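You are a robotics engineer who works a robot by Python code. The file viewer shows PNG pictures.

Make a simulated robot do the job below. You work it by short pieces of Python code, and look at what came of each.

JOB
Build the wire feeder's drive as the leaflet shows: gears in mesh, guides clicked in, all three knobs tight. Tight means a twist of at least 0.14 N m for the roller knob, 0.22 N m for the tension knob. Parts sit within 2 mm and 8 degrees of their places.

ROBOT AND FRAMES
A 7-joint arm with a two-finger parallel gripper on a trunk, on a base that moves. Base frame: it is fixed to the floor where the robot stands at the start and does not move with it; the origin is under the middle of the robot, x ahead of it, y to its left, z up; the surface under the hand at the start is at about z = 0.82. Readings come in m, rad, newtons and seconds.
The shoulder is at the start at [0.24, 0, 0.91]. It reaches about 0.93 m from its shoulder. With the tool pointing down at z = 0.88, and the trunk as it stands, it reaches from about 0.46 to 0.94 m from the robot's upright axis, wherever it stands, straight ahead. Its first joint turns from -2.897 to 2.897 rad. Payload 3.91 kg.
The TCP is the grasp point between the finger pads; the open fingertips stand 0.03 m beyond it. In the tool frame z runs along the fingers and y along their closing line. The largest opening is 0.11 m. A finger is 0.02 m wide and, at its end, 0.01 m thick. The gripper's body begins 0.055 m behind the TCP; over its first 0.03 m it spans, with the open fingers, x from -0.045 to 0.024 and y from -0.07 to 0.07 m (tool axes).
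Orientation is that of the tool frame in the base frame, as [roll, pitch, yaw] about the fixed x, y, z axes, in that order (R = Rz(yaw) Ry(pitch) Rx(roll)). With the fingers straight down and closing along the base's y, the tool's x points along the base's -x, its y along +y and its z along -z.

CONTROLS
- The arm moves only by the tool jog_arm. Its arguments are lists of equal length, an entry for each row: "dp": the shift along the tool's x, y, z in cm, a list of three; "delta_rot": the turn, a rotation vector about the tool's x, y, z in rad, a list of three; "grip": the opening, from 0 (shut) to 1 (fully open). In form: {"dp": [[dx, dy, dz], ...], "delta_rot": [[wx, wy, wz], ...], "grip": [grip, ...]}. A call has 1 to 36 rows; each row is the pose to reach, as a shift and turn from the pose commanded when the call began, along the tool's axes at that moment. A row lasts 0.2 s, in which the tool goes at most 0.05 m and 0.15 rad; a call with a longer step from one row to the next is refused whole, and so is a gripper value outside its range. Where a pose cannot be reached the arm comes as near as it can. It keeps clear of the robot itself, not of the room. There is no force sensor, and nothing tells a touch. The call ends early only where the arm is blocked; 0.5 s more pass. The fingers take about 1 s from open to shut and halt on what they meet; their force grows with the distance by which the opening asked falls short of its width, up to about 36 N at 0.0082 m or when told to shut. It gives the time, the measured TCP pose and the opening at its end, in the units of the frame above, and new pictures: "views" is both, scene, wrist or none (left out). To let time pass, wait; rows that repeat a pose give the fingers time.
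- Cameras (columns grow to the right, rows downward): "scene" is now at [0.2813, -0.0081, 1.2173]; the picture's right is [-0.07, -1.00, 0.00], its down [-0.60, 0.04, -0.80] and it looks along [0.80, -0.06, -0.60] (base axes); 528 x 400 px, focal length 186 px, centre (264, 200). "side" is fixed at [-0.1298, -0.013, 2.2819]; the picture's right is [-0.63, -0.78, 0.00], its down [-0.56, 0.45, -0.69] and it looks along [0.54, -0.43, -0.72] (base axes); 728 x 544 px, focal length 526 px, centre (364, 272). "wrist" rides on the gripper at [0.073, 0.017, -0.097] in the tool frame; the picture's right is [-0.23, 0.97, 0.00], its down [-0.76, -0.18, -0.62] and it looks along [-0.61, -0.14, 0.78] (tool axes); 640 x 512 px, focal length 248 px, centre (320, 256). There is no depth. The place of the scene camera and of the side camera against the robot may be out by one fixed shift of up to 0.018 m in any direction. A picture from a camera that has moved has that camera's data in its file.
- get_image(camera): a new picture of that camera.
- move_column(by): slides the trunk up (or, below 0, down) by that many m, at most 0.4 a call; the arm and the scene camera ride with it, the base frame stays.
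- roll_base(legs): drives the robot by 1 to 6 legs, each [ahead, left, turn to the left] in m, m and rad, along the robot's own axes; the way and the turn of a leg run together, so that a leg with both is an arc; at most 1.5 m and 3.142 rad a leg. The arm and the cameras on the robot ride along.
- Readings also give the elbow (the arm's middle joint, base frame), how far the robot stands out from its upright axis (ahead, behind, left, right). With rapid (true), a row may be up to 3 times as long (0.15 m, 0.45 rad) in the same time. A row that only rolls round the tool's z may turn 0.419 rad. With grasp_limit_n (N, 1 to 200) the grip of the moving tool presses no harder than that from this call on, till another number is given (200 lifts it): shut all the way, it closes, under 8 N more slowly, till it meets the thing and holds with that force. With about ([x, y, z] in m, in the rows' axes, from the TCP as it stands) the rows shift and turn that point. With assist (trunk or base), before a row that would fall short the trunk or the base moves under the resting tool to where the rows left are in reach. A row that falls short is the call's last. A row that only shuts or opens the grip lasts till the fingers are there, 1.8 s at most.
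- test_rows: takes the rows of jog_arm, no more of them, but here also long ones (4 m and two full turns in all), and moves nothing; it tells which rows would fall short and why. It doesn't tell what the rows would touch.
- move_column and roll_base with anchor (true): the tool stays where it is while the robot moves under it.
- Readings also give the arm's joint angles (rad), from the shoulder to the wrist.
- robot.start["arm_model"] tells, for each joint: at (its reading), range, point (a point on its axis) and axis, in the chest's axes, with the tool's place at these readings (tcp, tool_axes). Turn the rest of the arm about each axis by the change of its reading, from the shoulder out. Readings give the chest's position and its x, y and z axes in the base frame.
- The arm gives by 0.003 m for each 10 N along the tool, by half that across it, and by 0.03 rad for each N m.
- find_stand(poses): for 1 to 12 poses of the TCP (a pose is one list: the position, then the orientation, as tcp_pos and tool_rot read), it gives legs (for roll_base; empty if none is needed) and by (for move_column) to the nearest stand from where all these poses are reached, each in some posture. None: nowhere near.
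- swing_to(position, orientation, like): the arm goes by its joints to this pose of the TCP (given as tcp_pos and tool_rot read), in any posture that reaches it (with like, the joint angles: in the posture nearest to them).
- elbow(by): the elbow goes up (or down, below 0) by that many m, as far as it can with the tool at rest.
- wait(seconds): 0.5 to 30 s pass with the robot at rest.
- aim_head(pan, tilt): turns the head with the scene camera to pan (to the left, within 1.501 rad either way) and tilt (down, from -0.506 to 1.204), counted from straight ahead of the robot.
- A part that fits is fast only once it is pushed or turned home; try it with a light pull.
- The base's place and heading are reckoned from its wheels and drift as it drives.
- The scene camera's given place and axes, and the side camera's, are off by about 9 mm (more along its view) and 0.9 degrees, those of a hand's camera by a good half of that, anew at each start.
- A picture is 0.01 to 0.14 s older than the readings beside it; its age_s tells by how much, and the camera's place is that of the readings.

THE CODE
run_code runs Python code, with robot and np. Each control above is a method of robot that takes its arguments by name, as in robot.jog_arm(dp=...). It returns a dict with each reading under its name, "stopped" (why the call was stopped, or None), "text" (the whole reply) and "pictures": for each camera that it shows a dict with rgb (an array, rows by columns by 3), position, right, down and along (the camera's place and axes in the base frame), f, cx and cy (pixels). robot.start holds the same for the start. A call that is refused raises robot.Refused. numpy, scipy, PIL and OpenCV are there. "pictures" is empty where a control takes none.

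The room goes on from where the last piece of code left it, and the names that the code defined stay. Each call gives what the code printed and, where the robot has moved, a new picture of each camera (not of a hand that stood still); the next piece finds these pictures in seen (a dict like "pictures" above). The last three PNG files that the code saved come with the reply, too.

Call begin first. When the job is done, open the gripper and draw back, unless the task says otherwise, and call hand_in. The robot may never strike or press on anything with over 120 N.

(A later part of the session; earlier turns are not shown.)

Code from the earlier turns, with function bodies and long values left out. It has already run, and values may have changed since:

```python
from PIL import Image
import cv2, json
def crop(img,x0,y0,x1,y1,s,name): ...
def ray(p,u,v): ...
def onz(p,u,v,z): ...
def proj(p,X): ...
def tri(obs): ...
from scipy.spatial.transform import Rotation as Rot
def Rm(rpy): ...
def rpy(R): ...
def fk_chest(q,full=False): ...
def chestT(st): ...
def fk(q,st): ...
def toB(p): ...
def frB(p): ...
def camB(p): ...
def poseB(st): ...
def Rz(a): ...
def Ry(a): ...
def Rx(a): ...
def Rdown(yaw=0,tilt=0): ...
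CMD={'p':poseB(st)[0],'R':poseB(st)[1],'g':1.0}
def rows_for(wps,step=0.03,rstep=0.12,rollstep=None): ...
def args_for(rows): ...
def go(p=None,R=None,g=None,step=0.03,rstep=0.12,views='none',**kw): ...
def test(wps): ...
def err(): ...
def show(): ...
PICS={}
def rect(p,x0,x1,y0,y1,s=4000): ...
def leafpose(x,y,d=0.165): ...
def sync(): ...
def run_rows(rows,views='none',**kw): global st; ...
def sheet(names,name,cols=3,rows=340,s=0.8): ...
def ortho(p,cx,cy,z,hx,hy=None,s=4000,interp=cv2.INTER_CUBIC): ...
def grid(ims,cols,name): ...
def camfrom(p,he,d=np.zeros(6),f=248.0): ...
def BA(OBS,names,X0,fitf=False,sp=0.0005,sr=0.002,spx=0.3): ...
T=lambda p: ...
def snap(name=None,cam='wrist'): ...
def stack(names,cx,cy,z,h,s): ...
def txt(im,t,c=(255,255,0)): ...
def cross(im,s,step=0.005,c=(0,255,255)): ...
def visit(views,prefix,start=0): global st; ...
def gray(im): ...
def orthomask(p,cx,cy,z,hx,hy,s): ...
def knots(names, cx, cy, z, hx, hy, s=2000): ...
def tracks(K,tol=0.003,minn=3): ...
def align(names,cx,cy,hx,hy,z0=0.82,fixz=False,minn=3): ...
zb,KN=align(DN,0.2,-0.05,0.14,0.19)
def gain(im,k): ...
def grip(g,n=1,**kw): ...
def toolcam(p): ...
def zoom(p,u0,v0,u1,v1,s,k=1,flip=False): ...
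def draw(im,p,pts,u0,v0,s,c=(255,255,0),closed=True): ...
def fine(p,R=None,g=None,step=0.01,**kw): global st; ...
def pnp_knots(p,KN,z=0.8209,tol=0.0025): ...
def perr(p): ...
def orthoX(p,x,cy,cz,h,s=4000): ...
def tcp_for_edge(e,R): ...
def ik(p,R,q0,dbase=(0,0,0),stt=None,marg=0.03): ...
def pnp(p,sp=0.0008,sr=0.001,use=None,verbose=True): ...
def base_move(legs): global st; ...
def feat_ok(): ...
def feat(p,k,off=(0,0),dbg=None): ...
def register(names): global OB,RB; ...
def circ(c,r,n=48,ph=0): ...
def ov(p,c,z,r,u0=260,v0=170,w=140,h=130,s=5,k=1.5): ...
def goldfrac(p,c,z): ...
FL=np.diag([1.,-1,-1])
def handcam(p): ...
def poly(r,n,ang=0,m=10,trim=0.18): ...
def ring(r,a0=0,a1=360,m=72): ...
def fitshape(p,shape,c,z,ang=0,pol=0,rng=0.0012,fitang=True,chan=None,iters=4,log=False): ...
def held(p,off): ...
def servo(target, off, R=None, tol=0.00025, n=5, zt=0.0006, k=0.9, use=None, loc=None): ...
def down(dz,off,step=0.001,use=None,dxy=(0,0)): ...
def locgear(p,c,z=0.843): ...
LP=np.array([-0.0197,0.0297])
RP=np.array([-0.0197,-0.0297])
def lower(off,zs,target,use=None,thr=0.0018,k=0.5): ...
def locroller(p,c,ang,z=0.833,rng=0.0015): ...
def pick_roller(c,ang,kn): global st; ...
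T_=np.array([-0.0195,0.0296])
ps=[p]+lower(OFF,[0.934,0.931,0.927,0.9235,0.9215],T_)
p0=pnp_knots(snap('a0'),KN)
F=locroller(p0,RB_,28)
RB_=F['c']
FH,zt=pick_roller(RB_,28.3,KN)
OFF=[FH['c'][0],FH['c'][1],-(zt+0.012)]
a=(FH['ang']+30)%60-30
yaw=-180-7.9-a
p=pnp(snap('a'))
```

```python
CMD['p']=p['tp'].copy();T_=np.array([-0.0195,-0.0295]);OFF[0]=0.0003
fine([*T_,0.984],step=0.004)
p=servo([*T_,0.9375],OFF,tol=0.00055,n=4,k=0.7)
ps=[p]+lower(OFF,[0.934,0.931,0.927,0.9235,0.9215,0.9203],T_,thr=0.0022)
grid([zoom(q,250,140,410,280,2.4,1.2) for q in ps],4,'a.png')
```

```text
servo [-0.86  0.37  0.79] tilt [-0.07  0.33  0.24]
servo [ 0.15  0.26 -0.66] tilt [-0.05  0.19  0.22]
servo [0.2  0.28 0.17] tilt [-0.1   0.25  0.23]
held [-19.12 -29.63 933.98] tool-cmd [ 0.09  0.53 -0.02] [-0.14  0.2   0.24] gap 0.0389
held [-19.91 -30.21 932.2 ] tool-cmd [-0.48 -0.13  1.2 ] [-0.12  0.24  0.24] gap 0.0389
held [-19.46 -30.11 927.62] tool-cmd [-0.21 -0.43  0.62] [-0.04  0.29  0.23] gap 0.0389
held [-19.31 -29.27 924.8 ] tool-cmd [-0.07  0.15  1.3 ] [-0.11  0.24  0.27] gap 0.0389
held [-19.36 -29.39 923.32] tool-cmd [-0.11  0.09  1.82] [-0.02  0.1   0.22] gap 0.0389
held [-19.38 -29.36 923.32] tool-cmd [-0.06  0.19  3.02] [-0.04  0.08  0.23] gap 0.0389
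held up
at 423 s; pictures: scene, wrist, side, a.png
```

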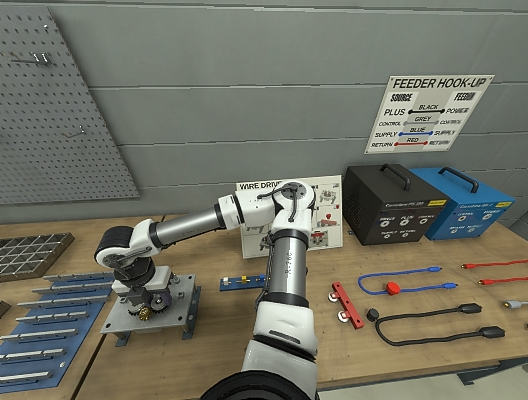

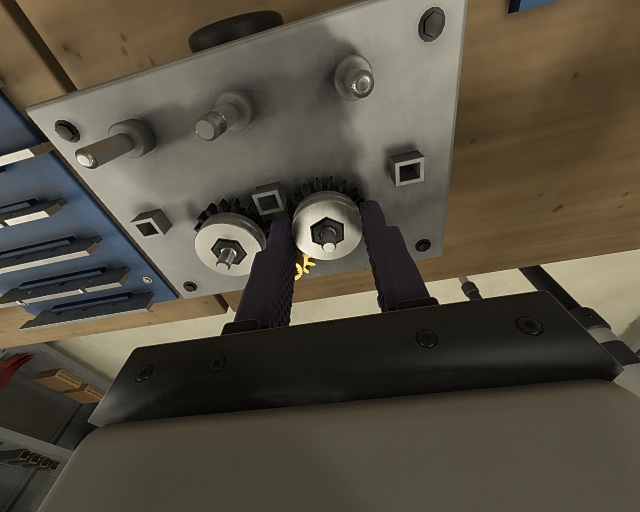

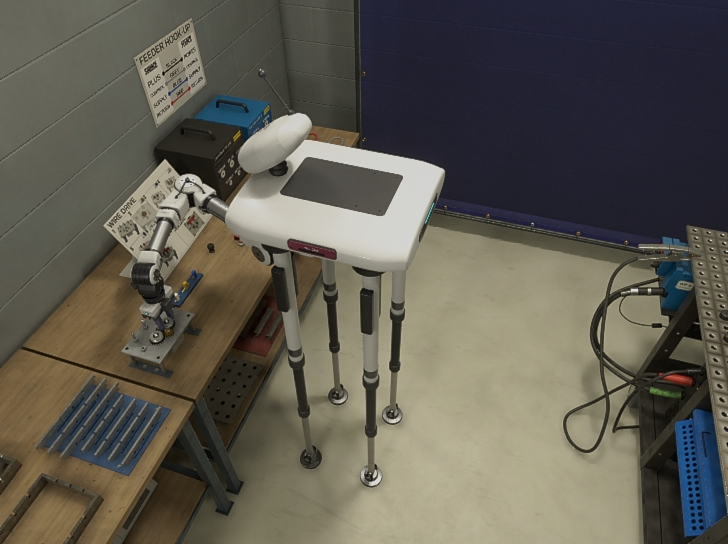

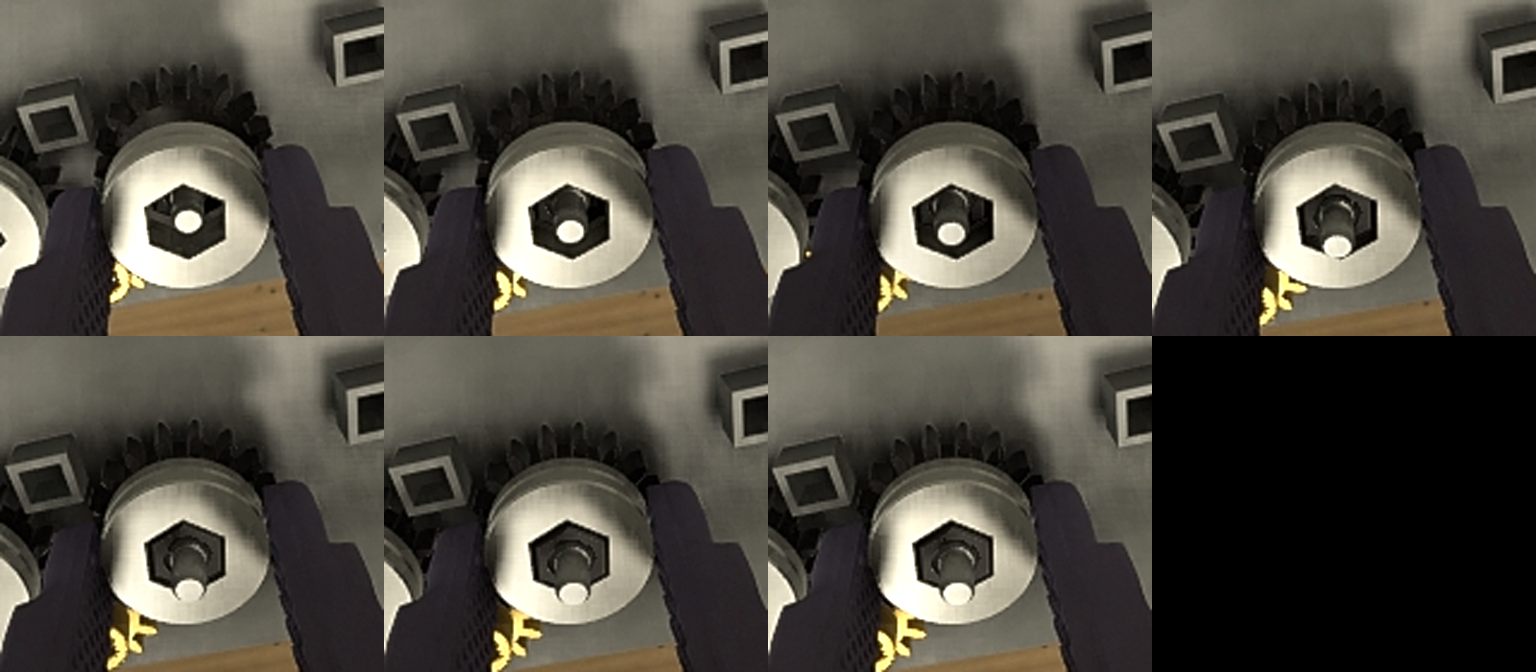

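```python
fine(CMD['p']+[0,0,0.002],step=0.001);grip(0.41);go(CMD['p']+[0,0,0.035],step=0.005);grip(0.8)
fine([-0.06,0.0,1.02]);p=pnp(snap('R0'));PICS['R0']=p;CMD['p']=p['tp'].copy()
print(locroller(p,LP,7.5,0.935),locroller(p,RP,-8,0.935))
Image.fromarray(cross(gain(ortho(p,-0.025,0,0.935,0.04,0.06,s=6400),1.4),6400)).save('b.png')
go([0.03,-0.15,1.03],Rdown(-130))
QN=visit([(-90,0,[0.07,-0.25,0.98]),(-45,0,[0.08,-0.25,0.94]),(0,0,[0.09,-0.25,0.93]),(0,-25,[0.05,-0.27,0.92]),(-10,0,[0.08,-0.36,0.93]),(-10,-30,[0.06,-0.45,0.915]),(-10,0,[0.09,-0.46,0.925]),(-60,0,[0.085,-0.47,0.925]),(-100,0,[0.08,-0.50,0.93])],'Q')
sheet(QN,'a.png')
```

```text
feat [0, 2, 3, 4, 5, 6] rms 0.15 d [ 0.46 -0.15 -0.25] [ 0.04 -0.01  0.11]
{'c': array([-0.0194,  0.0297]), 'ang': 7.36, 'grow': np.float64(-0.34), 'res': 0.059} {'c': array([-0.0193, -0.0292]), 'ang': -8.1, 'grow': np.float64(-0.39), 'res': 0.062}
t 434.1 p [ 0.0712 -0.2481  0.9809] err mm [1.2 1.9 0.9] deg [-0.4  -0.09  0.1 ] gap 0.0876 q [0.995, 1.574, -1.433, 2.22, -1.489, 1.682, -0.367]
t 436.3 p [ 0.0807 -0.2494  0.9398] err mm [ 0.7  0.6 -0.2] deg [-0.15  0.23  0.19] gap 0.0876 q [0.988, 1.534, -1.506, 2.19, -1.56, 1.648, -1.176]
t 438.6 p [ 0.0904 -0.2486  0.9299] err mm [ 0.4  1.4 -0.1] deg [-0.21  0.11  0.07] gap 0.0876 q [0.976, 1.534, -1.536, 2.159, -1.58, 1.623, -1.983]
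t 440.4 p [ 0.0522 -0.2693  0.9209] err mm [2.2 0.7 0.9] deg [-0.08  0.19  0.08] gap 0.0876 q [1.213, 1.487, -1.667, 2.552, -2.119, 1.482, -1.808]
t 442.0 p [ 0.0817 -0.3589  0.9299] err mm [ 1.7  1.1 -0.1] deg [0.07 0.22 0.21] gap 0.0876 q [1.26, 1.534, -1.564, 2.171, -1.593, 1.6, -2.082]
t 443.9 p [ 0.0616 -0.4513  0.9167] err mm [ 1.6 -1.3  1.7] deg [-0.28  0.02  0.22] gap 0.0876 q [1.724, 1.454, -1.681, 2.452, -2.149, 1.267, -2.204]
t 446.5 p [ 0.091  -0.4588  0.926 ] err mm [1.  1.2 1. ] deg [-0.15  0.03  0.21] gap 0.0876 q [1.414, 1.606, -1.581, 2.04, -1.546, 1.548, -2.367]
t 449.4 p [ 0.0856 -0.4692  0.9261] err mm [0.6 0.8 1.1] deg [-0.1   0.18  0.18] gap 0.0876 q [1.44, 1.623, -1.592, 2.037, -1.532, 1.532, -1.522]
t 451.5 p [ 0.0813 -0.4976  0.9307] err mm [1.3 2.4 0.7] deg [0.14 0.13 0.19] gap 0.0876 q [1.489, 1.656, -1.581, 2.005, -1.494, 1.525, -0.909]
at 452 s; pictures: scene, wrist, side, b.png, a.png
```

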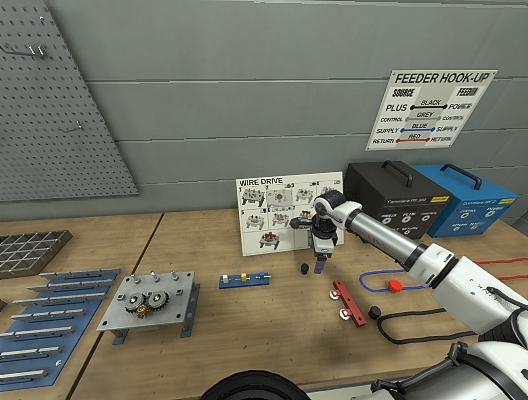

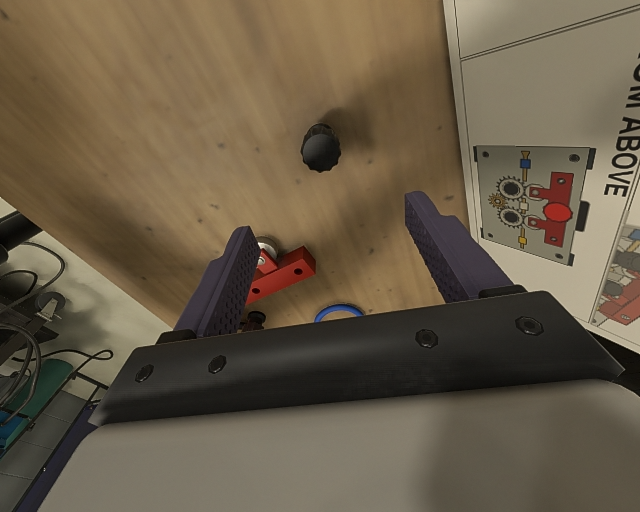

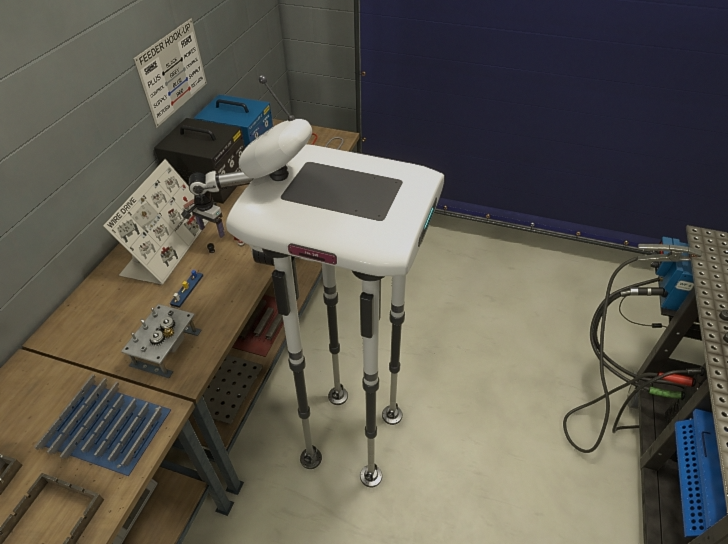

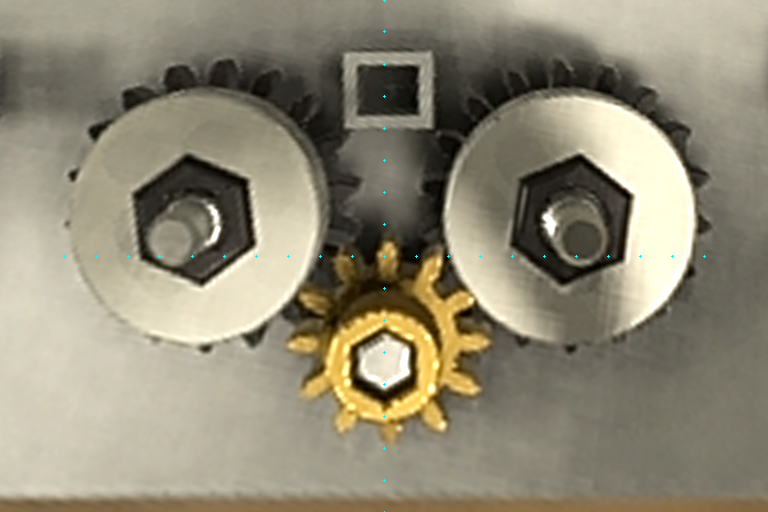

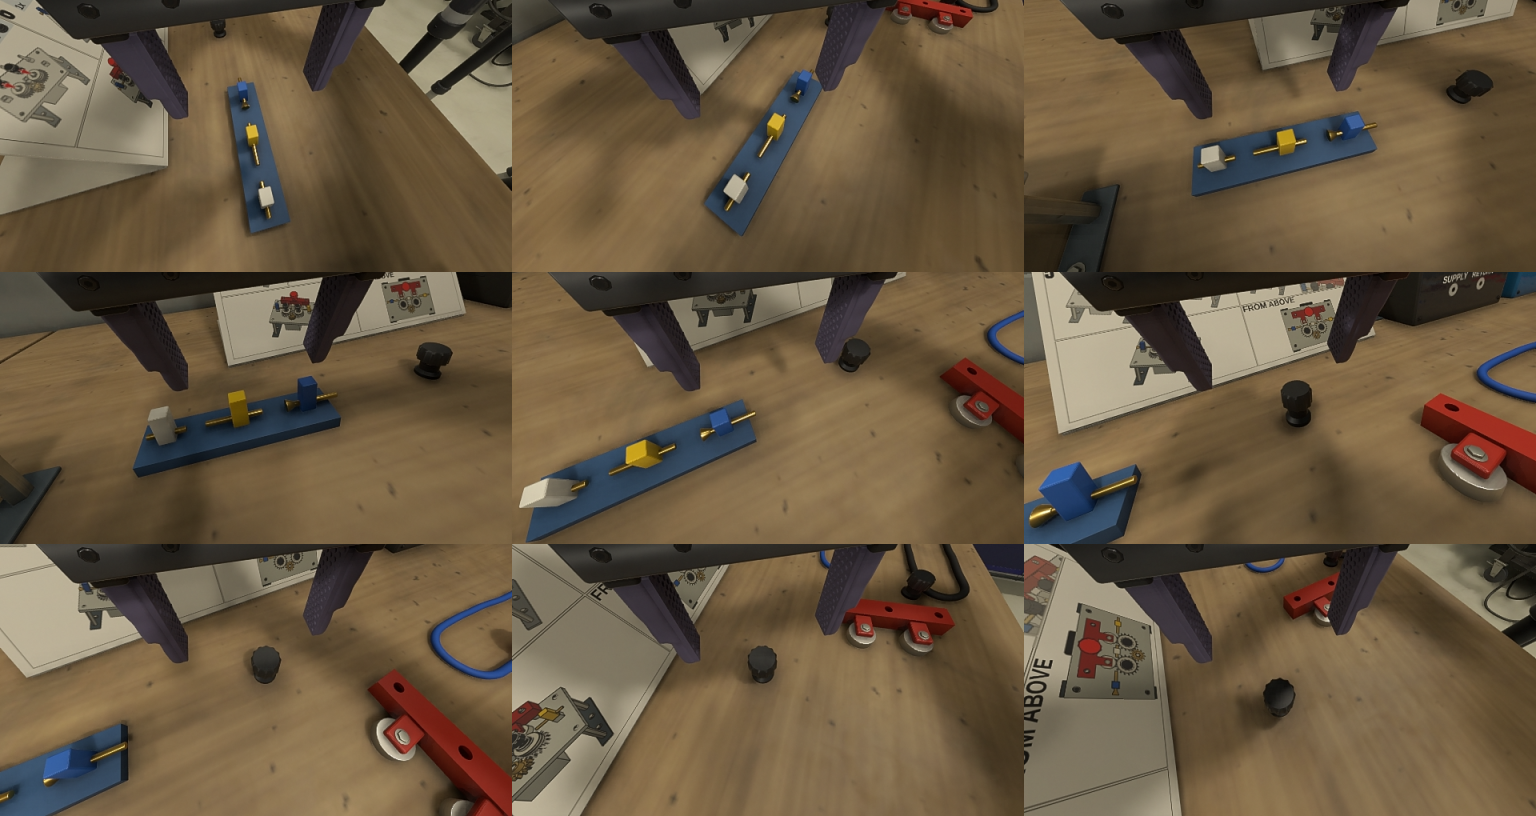

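```python
_,KN3=align(QN+['M0'],0.04,-0.37,0.16,0.25,z0=0.8209,fixz=True,minn=2)
K1,_r=tri([(PICS['Q8'],321,153),(PICS['Q7'],640-(762-512)/0.8,340-(657-544)/0.8),(PICS['Q6'],640-266/0.8,340-(657-544)/0.8)]);print(K1,_r)
nm=['Q5','Q6','Q7','Q8','Q4','M0']
grid([txt(cross(gain(stack(nm,K1[0],K1[1],z,0.02,7500),2.5),7500),str(round(z,4))) for z in K1[2]+np.array([-0.002,-0.001,0,0.001,0.002])],5,'a.png')
ims=[]
for n in ['Q2','Q3','Q5','Q7']:
    p=PICS[n];u,v=proj(p,K1-[0,0,0.015]).astype(int);ims.append(gain(cv2.resize(p['rgb'][v-38:v+38,u-38:u+38][::-1,::-1],None,fx=5,fy=5,interpolation=cv2.INTER_CUBIC),2.5))
grid(ims,4,'b.png')
grid([txt(cross(stack(QN[:5],0.067,-0.25,z,0.09,4000)[280:440],4000,0.01),str(z)) for z in (0.831,0.838,0.845,0.855,0.858,0.861,0.864,0.867)],2,'c.png')
```

```text
tracks 38
[15, 21, 18, 18, 21, 14, 14, 20, 16, 23]
z 0.8208998746624954 med px 0.048288435938147245
[[ 0.36 -0.12 -0.08  0.01  0.02  0.  ]
 [-1.58 -0.29  0.5  -0.06  0.01 -0.02]
 [ 0.48 -1.42  0.04  0.04 -0.01  0.04]
 [-0.09  0.46 -0.57 -0.02  0.    0.02]
 [-0.09 -0.27  0.57  0.01 -0.03 -0.05]
 [ 0.01  0.94 -0.33 -0.02 -0.03 -0.03]
 [ 0.3   0.33  0.3   0.03 -0.02  0.02]
 [ 0.01 -0.43  1.04 -0.06 -0.02 -0.03]
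 [ 0.27  0.97 -0.92  0.01  0.03  0.01]
 [-0.74 -0.15  0.11 -0.01  0.06  0.01]]
[ 0.0872 -0.4716  0.8566] [array([0.1, 0.7]), array([ 0.2, -0.2]), array([ 0.3, -0.2])]
at 452 s; pictures: a.png, b.png, c.png
```

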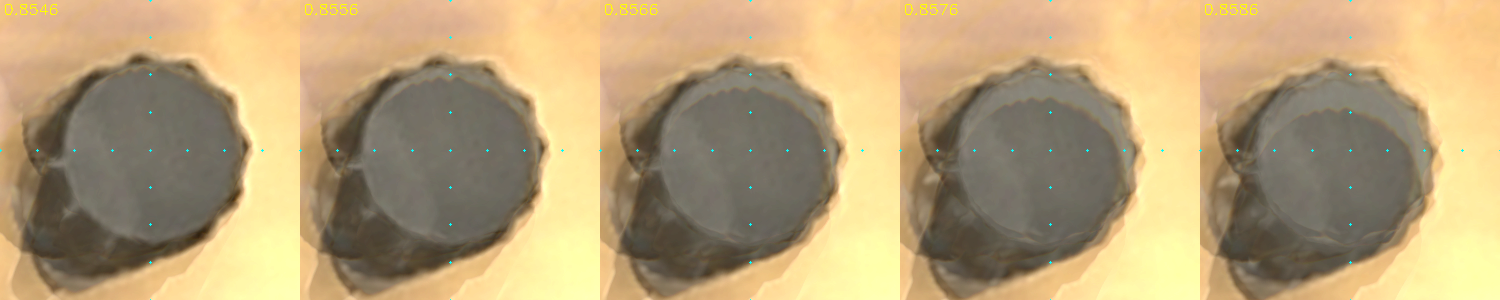

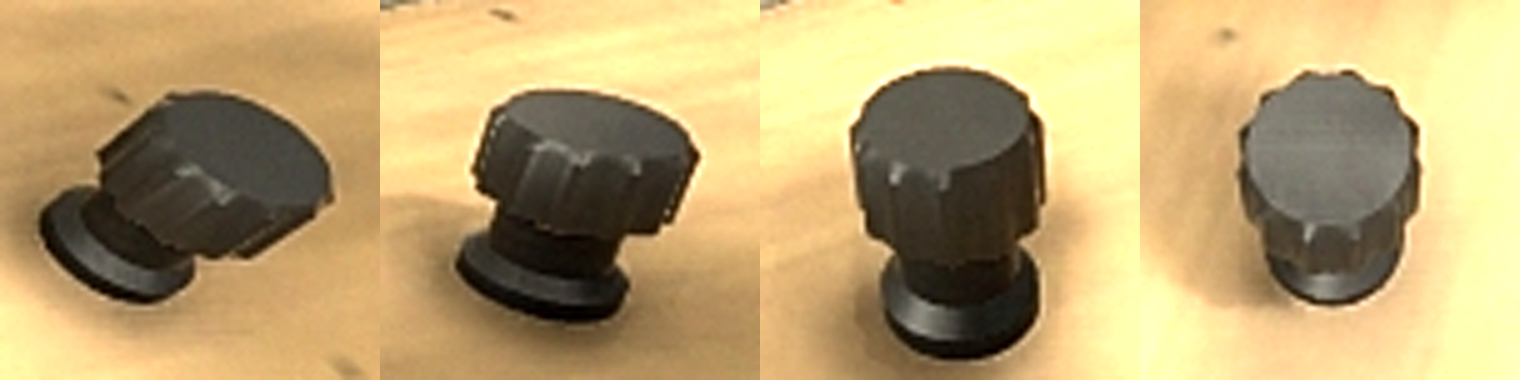

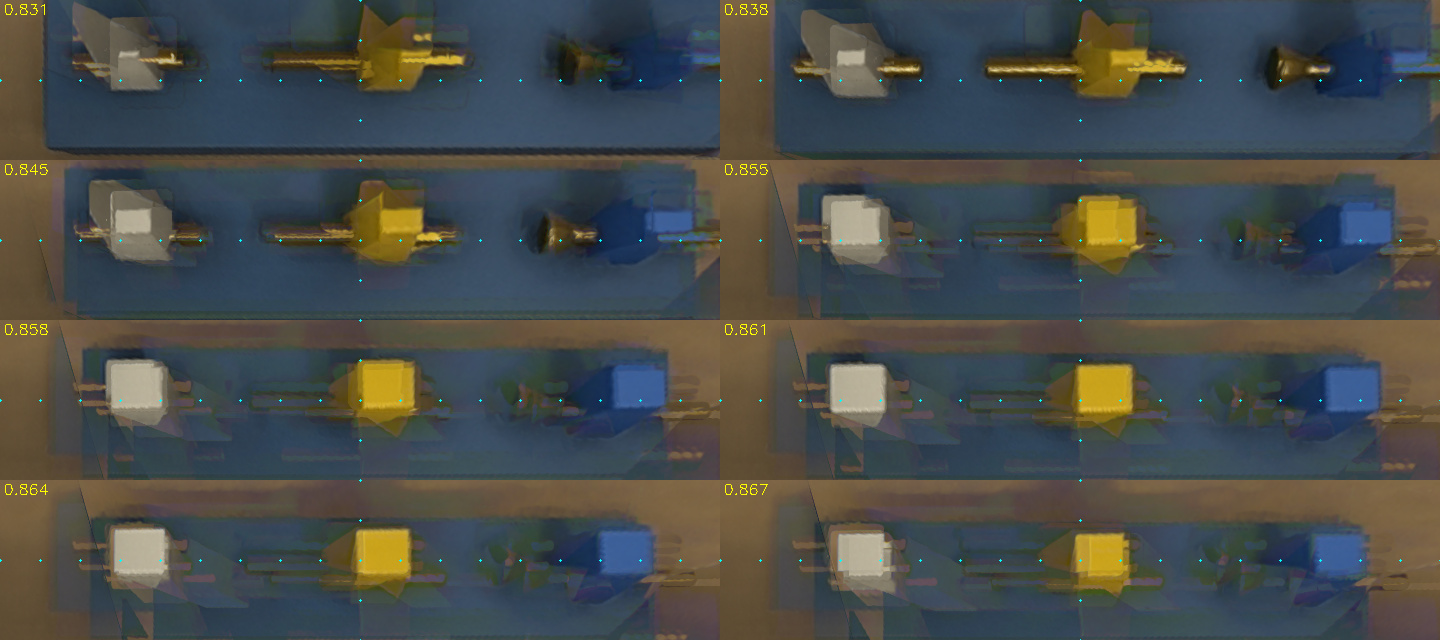

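```python
def fit_top(names,c,zs,r,shape=None,**kw):
    best=None
    for z in zs:
        Fs=[fitshape(PICS[n],shape or ring(r),c,z,fitang=shape is not None,**kw) for n in names];C_=np.array([f['c'] for f in Fs]);sd=np.sqrt(C_.var(0).sum())
        print(round(z,4),C_.mean(0),round(sd*1000,2),[float(f['grow']) for f in Fs],[f['ang'] for f in Fs] if shape is not None else '')
ims=[]
for n in ['Q5','Q6','Q7','Q8']:
    for z in (0.855,):
        im=gain(ortho(PICS[n],0.0875,-0.472,z,0.02,s=9000),2.5);cv2.circle(im,(180,180),int(0.0115*9000),(255,255,0),1);ims.append(cross(im,9000))
for n in ['Q5','Q6','Q7','Q8']:
    im=gain(ortho(PICS[n],0.0875,-0.472,0.821,0.02,s=9000),2.5);cv2.circle(im,(180,180),int(0.011*9000),(255,255,0),1);ims.append(cross(im,9000))
grid(ims,4,'a.png')
```

```text
at 452 s; pictures: a.png
```

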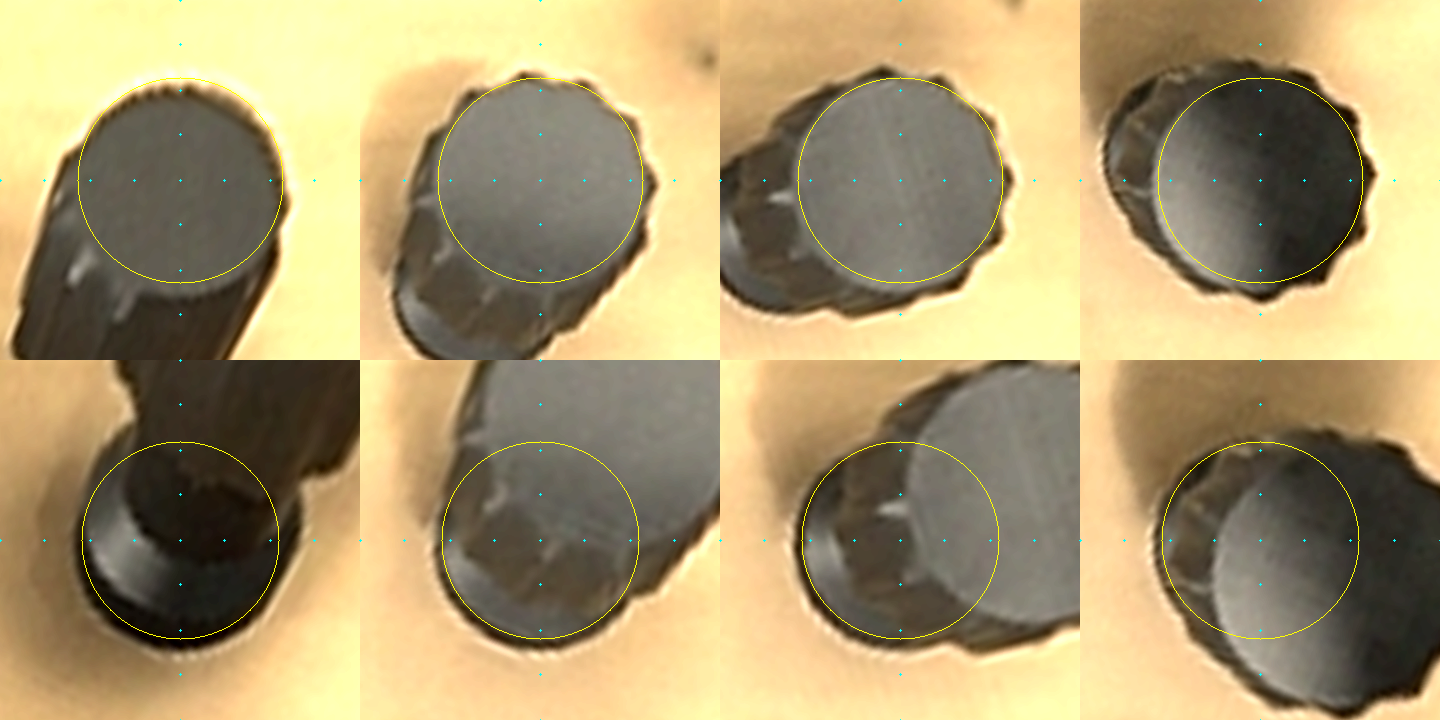

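```python
K1=np.array([0.0872,-0.4716])
go([*K1,0.93],Rdown(-42),0.4);fine([*K1,0.891],step=0.005);p0=pnp_knots(snap('a0'),KN3);perr(p0)
def kv(p,c,z,r=0.0113,k=2.5,h=0.02,s=9000):
    im=np.ascontiguousarray(gain(ortho(p,c[0],c[1],z,h,s=s),k));n=im.shape[0];cv2.circle(im,(int((n-1)*8),int((n-1)*8)),int(r*s*16),(255,255,0),1,cv2.LINE_AA,4);return cross(im,s)
def dark(p,c,z,r=0.007): return gray(ortho(p,c[0],c[1],z,r,s=2000)).mean(), np.std(ortho(p,c[0],c[1],z,r,s=2000).mean((0,1)))
print(dark(p0,K1,0.854))
CMD['p']=p0['tp'].copy()
if dark(p0,K1,0.854)[1]<6:
    fine([*K1,0.8695],step=0.003);p1=pnp_knots(snap('a1'),KN3);perr(p1)
    grid([kv(p0,K1,0.854),kv(p1,K1,0.854)],2,'a.png')
```

```text
knots 11 d [-0.08  2.01  0.49]
tool [ 0.088  -0.4701  0.8925] minus cmd mm [0.8  1.5  1.52] deg [-0.12 -0.03  0.03]
(np.float32(40.413265), np.float64(2.3369371359940416))
knots 9 d [-0.33  1.73  0.28]
tool [ 0.0872 -0.4711  0.8699] minus cmd mm [-0.    0.5   0.36] deg [-0.07  0.05  0.02]
at 459 s; pictures: scene, wrist, side, a.png
```

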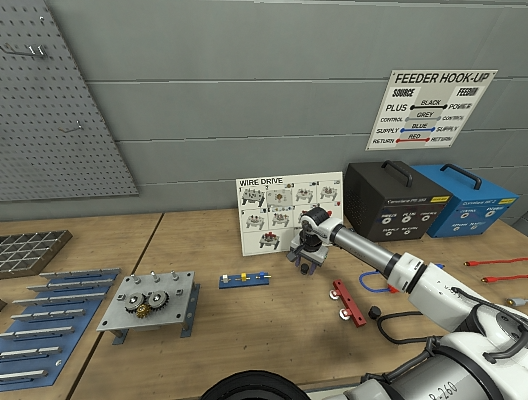

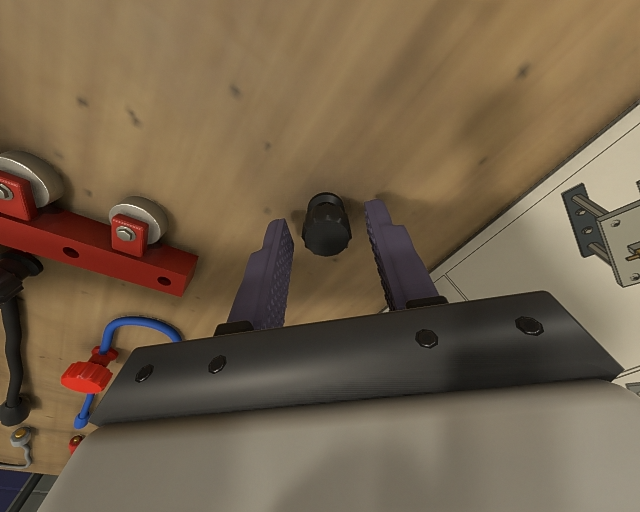

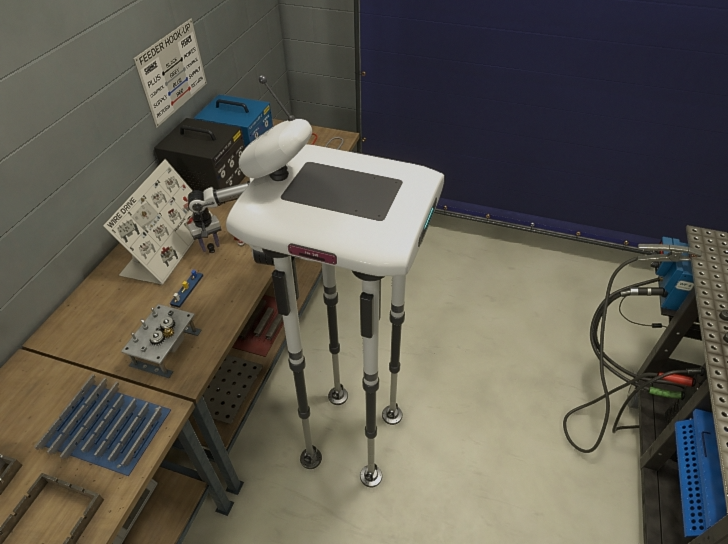

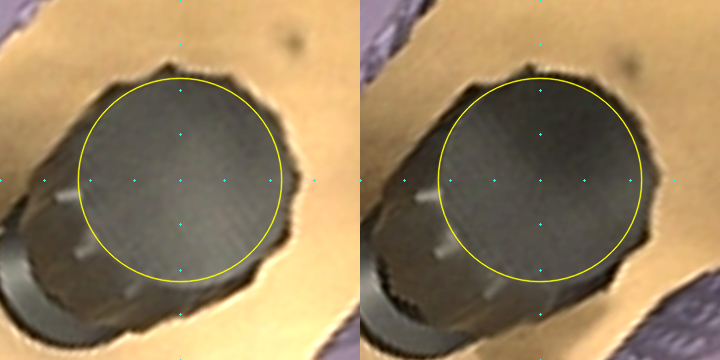

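```python
grip(0.0);st=robot.wait(seconds=0.5);show();p1=pnp_knots(snap('a1'),KN3);perr(p1)
zt=p1['tp'][2]-0.854;o=FL@p1['tR'].T@(np.array([*K1,0.8209])-p1['tp']);print('zt',zt,'bottom in hand',o)
OFF=[o[0],0.0003,o[2]]
go([*K1,0.89],step=0.004)
wp=[([0.07,-0.46,1.0],None,None),([0.04,-0.25,1.045],Rdown(-10),None),([*LP,1.045],Rdown(50),None)]
print(test(wp));run_rows(rows_for(wp));fine([*LP,1.01],step=0.01);show()
p=pnp(snap('a'));perr(p);CMD['p']=p['tp'].copy()
grid([kv(handcam(q),OFF,z,r) for q in (p1,p) for z,r in ((-zt,0.0113),(OFF[2],0.0117))],4,'a.png')
```

```text
t 460.4 p [ 0.0885 -0.471   0.8707] err mm [1.3 0.6 1.2] deg [-0.07  0.06  0.06] gap 0.0258 q [1.431, 1.573, -1.693, 2.023, -1.623, 1.463, -1.838]
knots 9 d [-0.4   1.79  0.29]
tool [ 0.0872 -0.4711  0.8699] minus cmd mm [-0.01  0.49  0.37] deg [-0.07  0.05  0.02]
zt 0.015873149271516285 bottom in hand [-0.0003  0.0003 -0.049 ]
every row is in reach
t 468.7 p [-0.02    0.0295  1.009 ] err mm [-0.3 -0.2 -1. ] deg [ 0.14  0.08 -0.03] gap 0.0258 q [0.208, 1.766, -1.459, 2.056, -1.346, 1.574, -2.176]
feat [0, 1, 5, 6] rms 0.07 d [0.67 0.42 0.06] [-0.   -0.02  0.04]
tool [-0.0198  0.0288  1.0082] minus cmd mm [-0.09 -0.9  -1.79] deg [ 0.09  0.14 -0.02]
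at 469 s; pictures: scene, wrist, side, a.png
```

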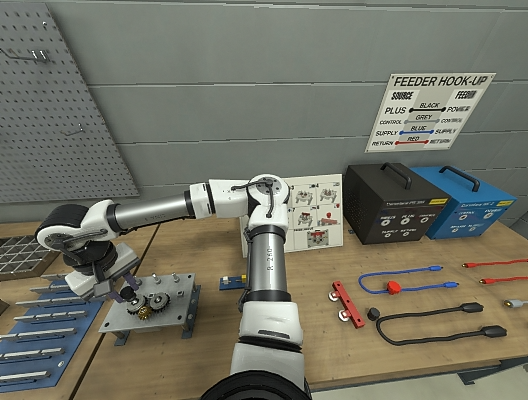

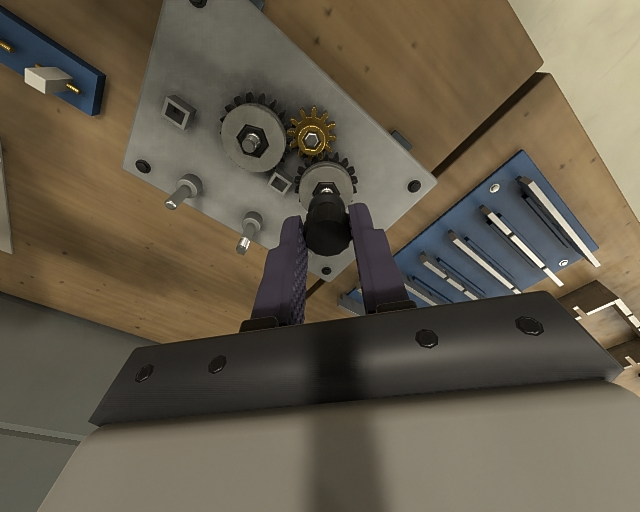

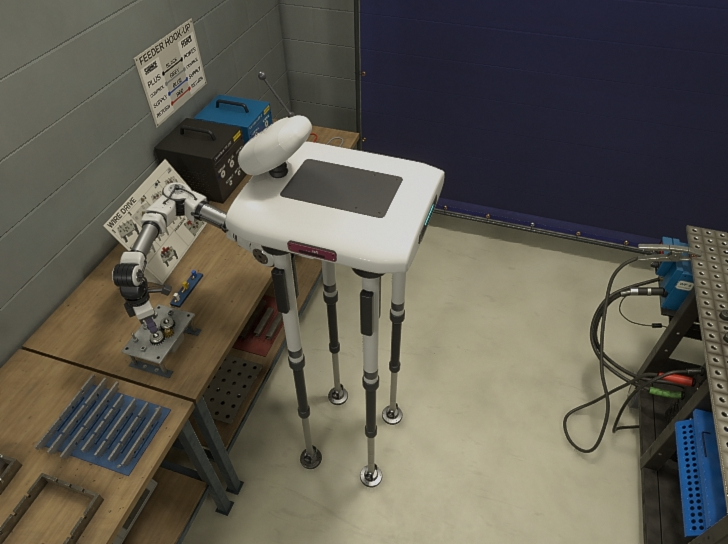

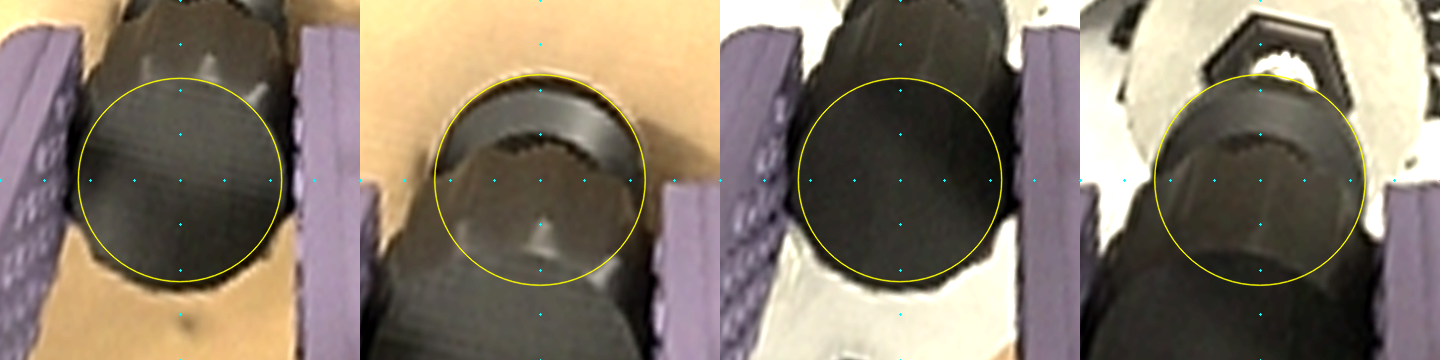

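```python
T_=np.array([-0.0196,0.0297])
p=servo([*T_,0.9505],OFF,tol=0.00045,n=4,k=0.7)
ps=[p]+lower(OFF,[0.947,0.945,0.943,0.941,0.939],T_,thr=0.0015)
grid([zoom(q,250,140,410,280,3.2,1.5) for q in ps],3,'a.png')
```

```text
servo [-0.07  0.35  0.97] tilt [ 0.11  0.1  -0.03]
servo [-0.02  0.42 -0.19] tilt [ 0.03  0.16 -0.03]
held [-19.55  30.02 947.93] tool-cmd [0.01 0.69 0.93] [ 0.1   0.03 -0.02] gap 0.0258
held [-19.71  29.14 945.89] tool-cmd [-0.1  -0.08  0.89] [ 0.16  0.06 -0.02] gap 0.0258
held [-19.58  30.07 943.62] tool-cmd [0.02 0.64 0.62] [ 0.07  0.12 -0.01] gap 0.0258
held [-19.43  29.96 942.16] tool-cmd [0.16 0.63 1.16] [ 0.18  0.09 -0.03] gap 0.0258
held [-19.52  30.01 941.11] tool-cmd [0.2  0.88 2.11] [0.09 0.15 0.  ] gap 0.0258
held up
at 478 s; pictures: scene, wrist, side, a.png
```

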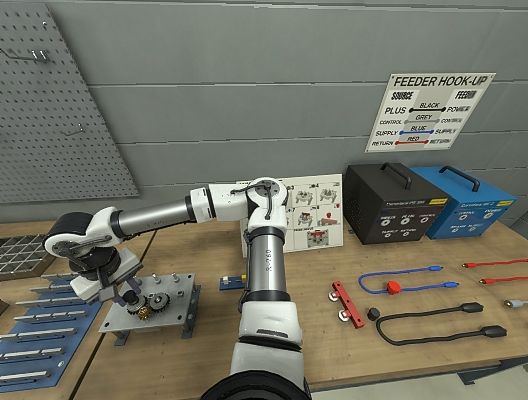

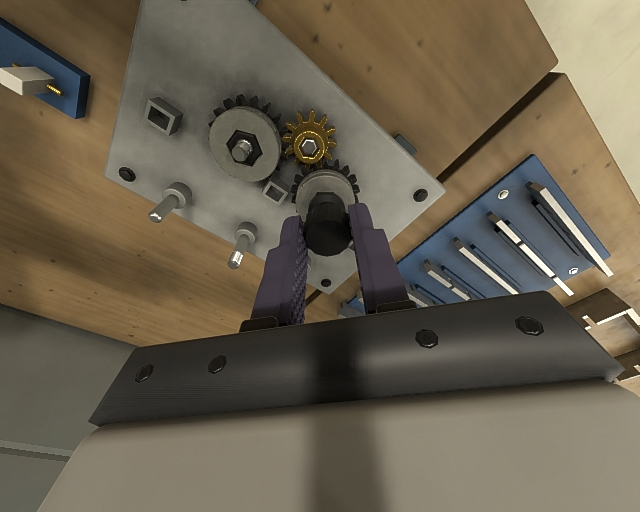

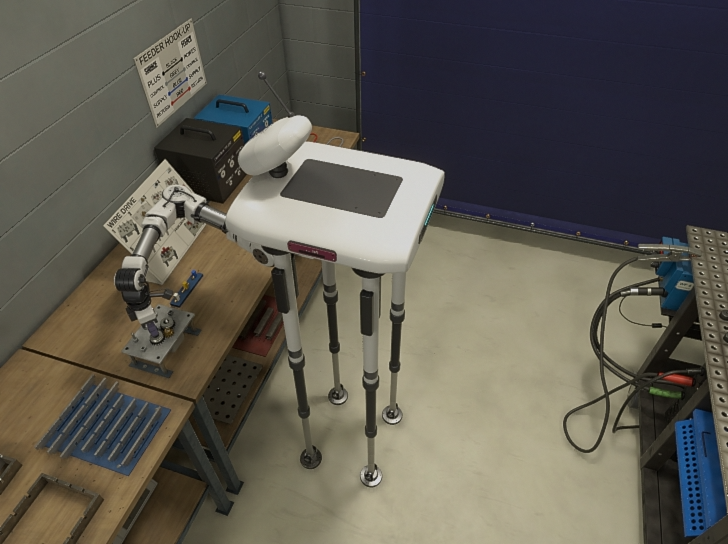

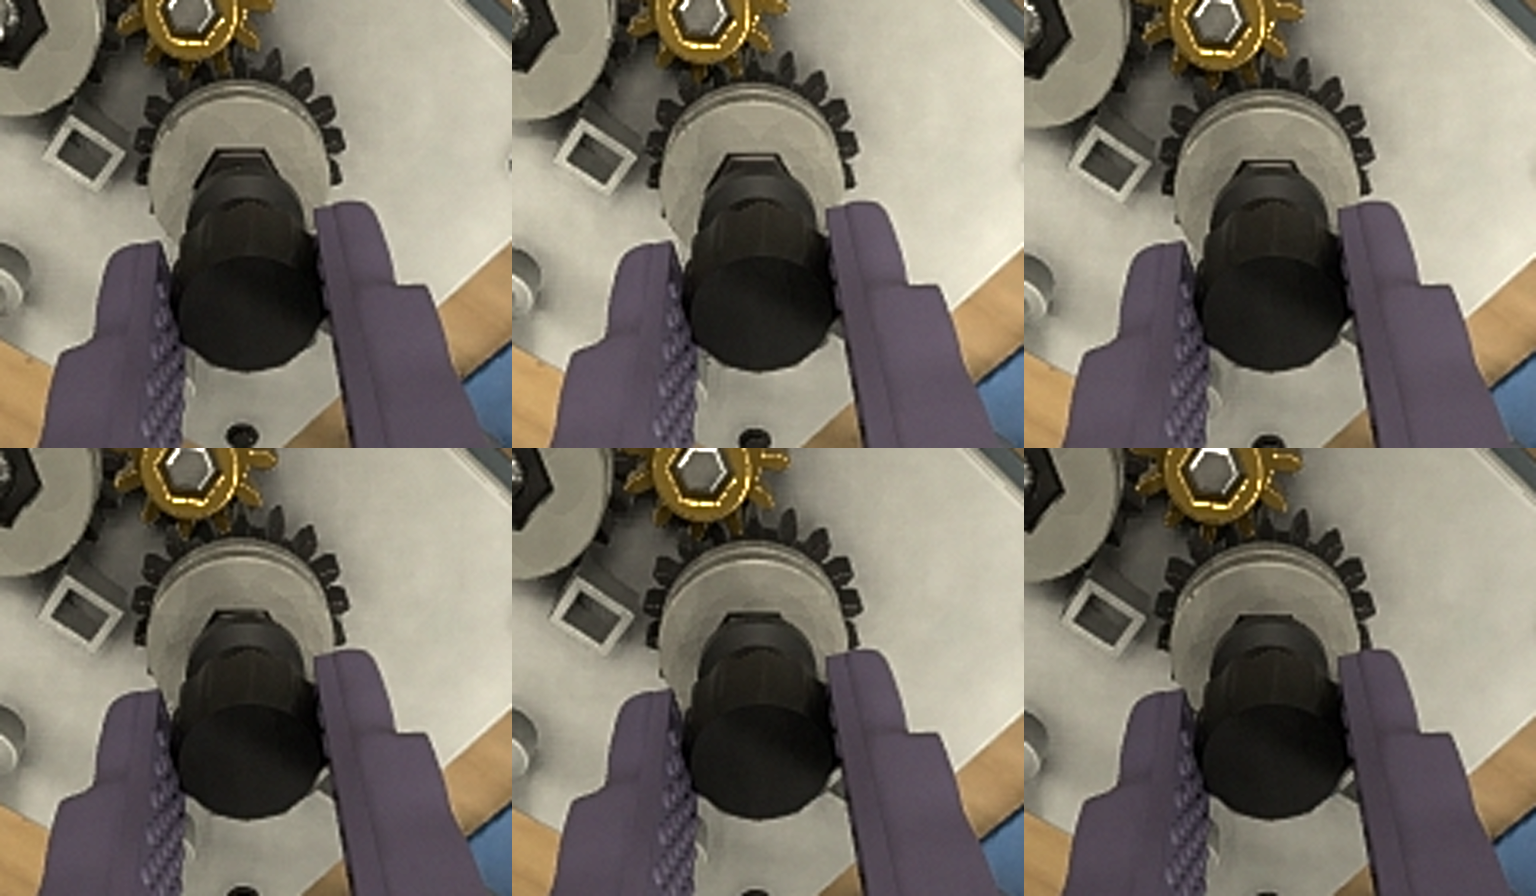

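```python
def yawof(R): return np.degrees(np.arctan2(-R[1,0],-R[0,0]))
YAW={'y':50.0}
def turn(dyaw,off,T,pre=0.0018,rstep=0.2,use=None,k=0.5,p=None,dzmore=0.0):
    global st
    p=p or pnp(snap('s'),use=use,verbose=False)
    h=held(p,off);hc=CMD['p']+CMD['R']@FL@np.array(off)
    h1=np.r_[hc[:2]-k*(h[:2]-T),h[2]-pre-dzmore]
    n=int(np.ceil(abs(np.radians(dyaw))/rstep));rows=[]
    for i in range(1,n+1):
        R=Rdown(YAW['y']+dyaw*i/n);rows.append((hc+(h1-hc)*i/n-R@FL@np.array(off),R,CMD['g']))
    run_rows(rows);YAW['y']+=dyaw;st=robot.wait(seconds=0.5)
    p=pnp(snap('s'),use=use,verbose=False)
    print('yaw',round(YAW['y']),'held',(held(p,off)*1000).round(2),'tool-cmd',((p['tp']-CMD['p'])*1000).round(2),np.degrees(Rot.from_matrix(p['tR']@CMD['R'].T).as_rotvec()).round(2),'gap',st['finger_gap'],'q7',st['joint angles'][6]);return p
grip(0.0,grasp_limit_n=16)
ps=[];p=None
for i in range(5):
    p=turn(-60,OFF,T_,pre=0.0022,rstep=0.14,p=p);ps.append(p)
grid([zoom(q,250,140,410,280,3.2,1.8) for q in ps],3,'a.png')
```

```text
yaw -10 held [-19.62  29.51 939.74] tool-cmd [0.01 0.45 2.11] [ 0.03 -0.08  0.1 ] gap 0.0265 q7 -1.138
yaw -70 held [-19.71  29.47 939.48] tool-cmd [0.1  0.39 1.95] [-0.05  0.14 -0.05] gap 0.0265 q7 -0.105
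yaw -130 held [-19.9   29.52 939.16] tool-cmd [-0.2   0.23  1.88] [0.06 0.08 0.09] gap 0.0265 q7 0.925
yaw -190 held [-19.84  29.77 939.12] tool-cmd [-0.43  0.31  2.16] [ 0.14 -0.09 -0.14] gap 0.0265 q7 1.986
yaw -250 held [-19.58  29.71 938.92] tool-cmd [-0.38  0.22  2.  ] [ 0.22 -0.19 -0.04] gap 0.0265 q7 3.016
at 491 s; pictures: scene, wrist, side, a.png
```

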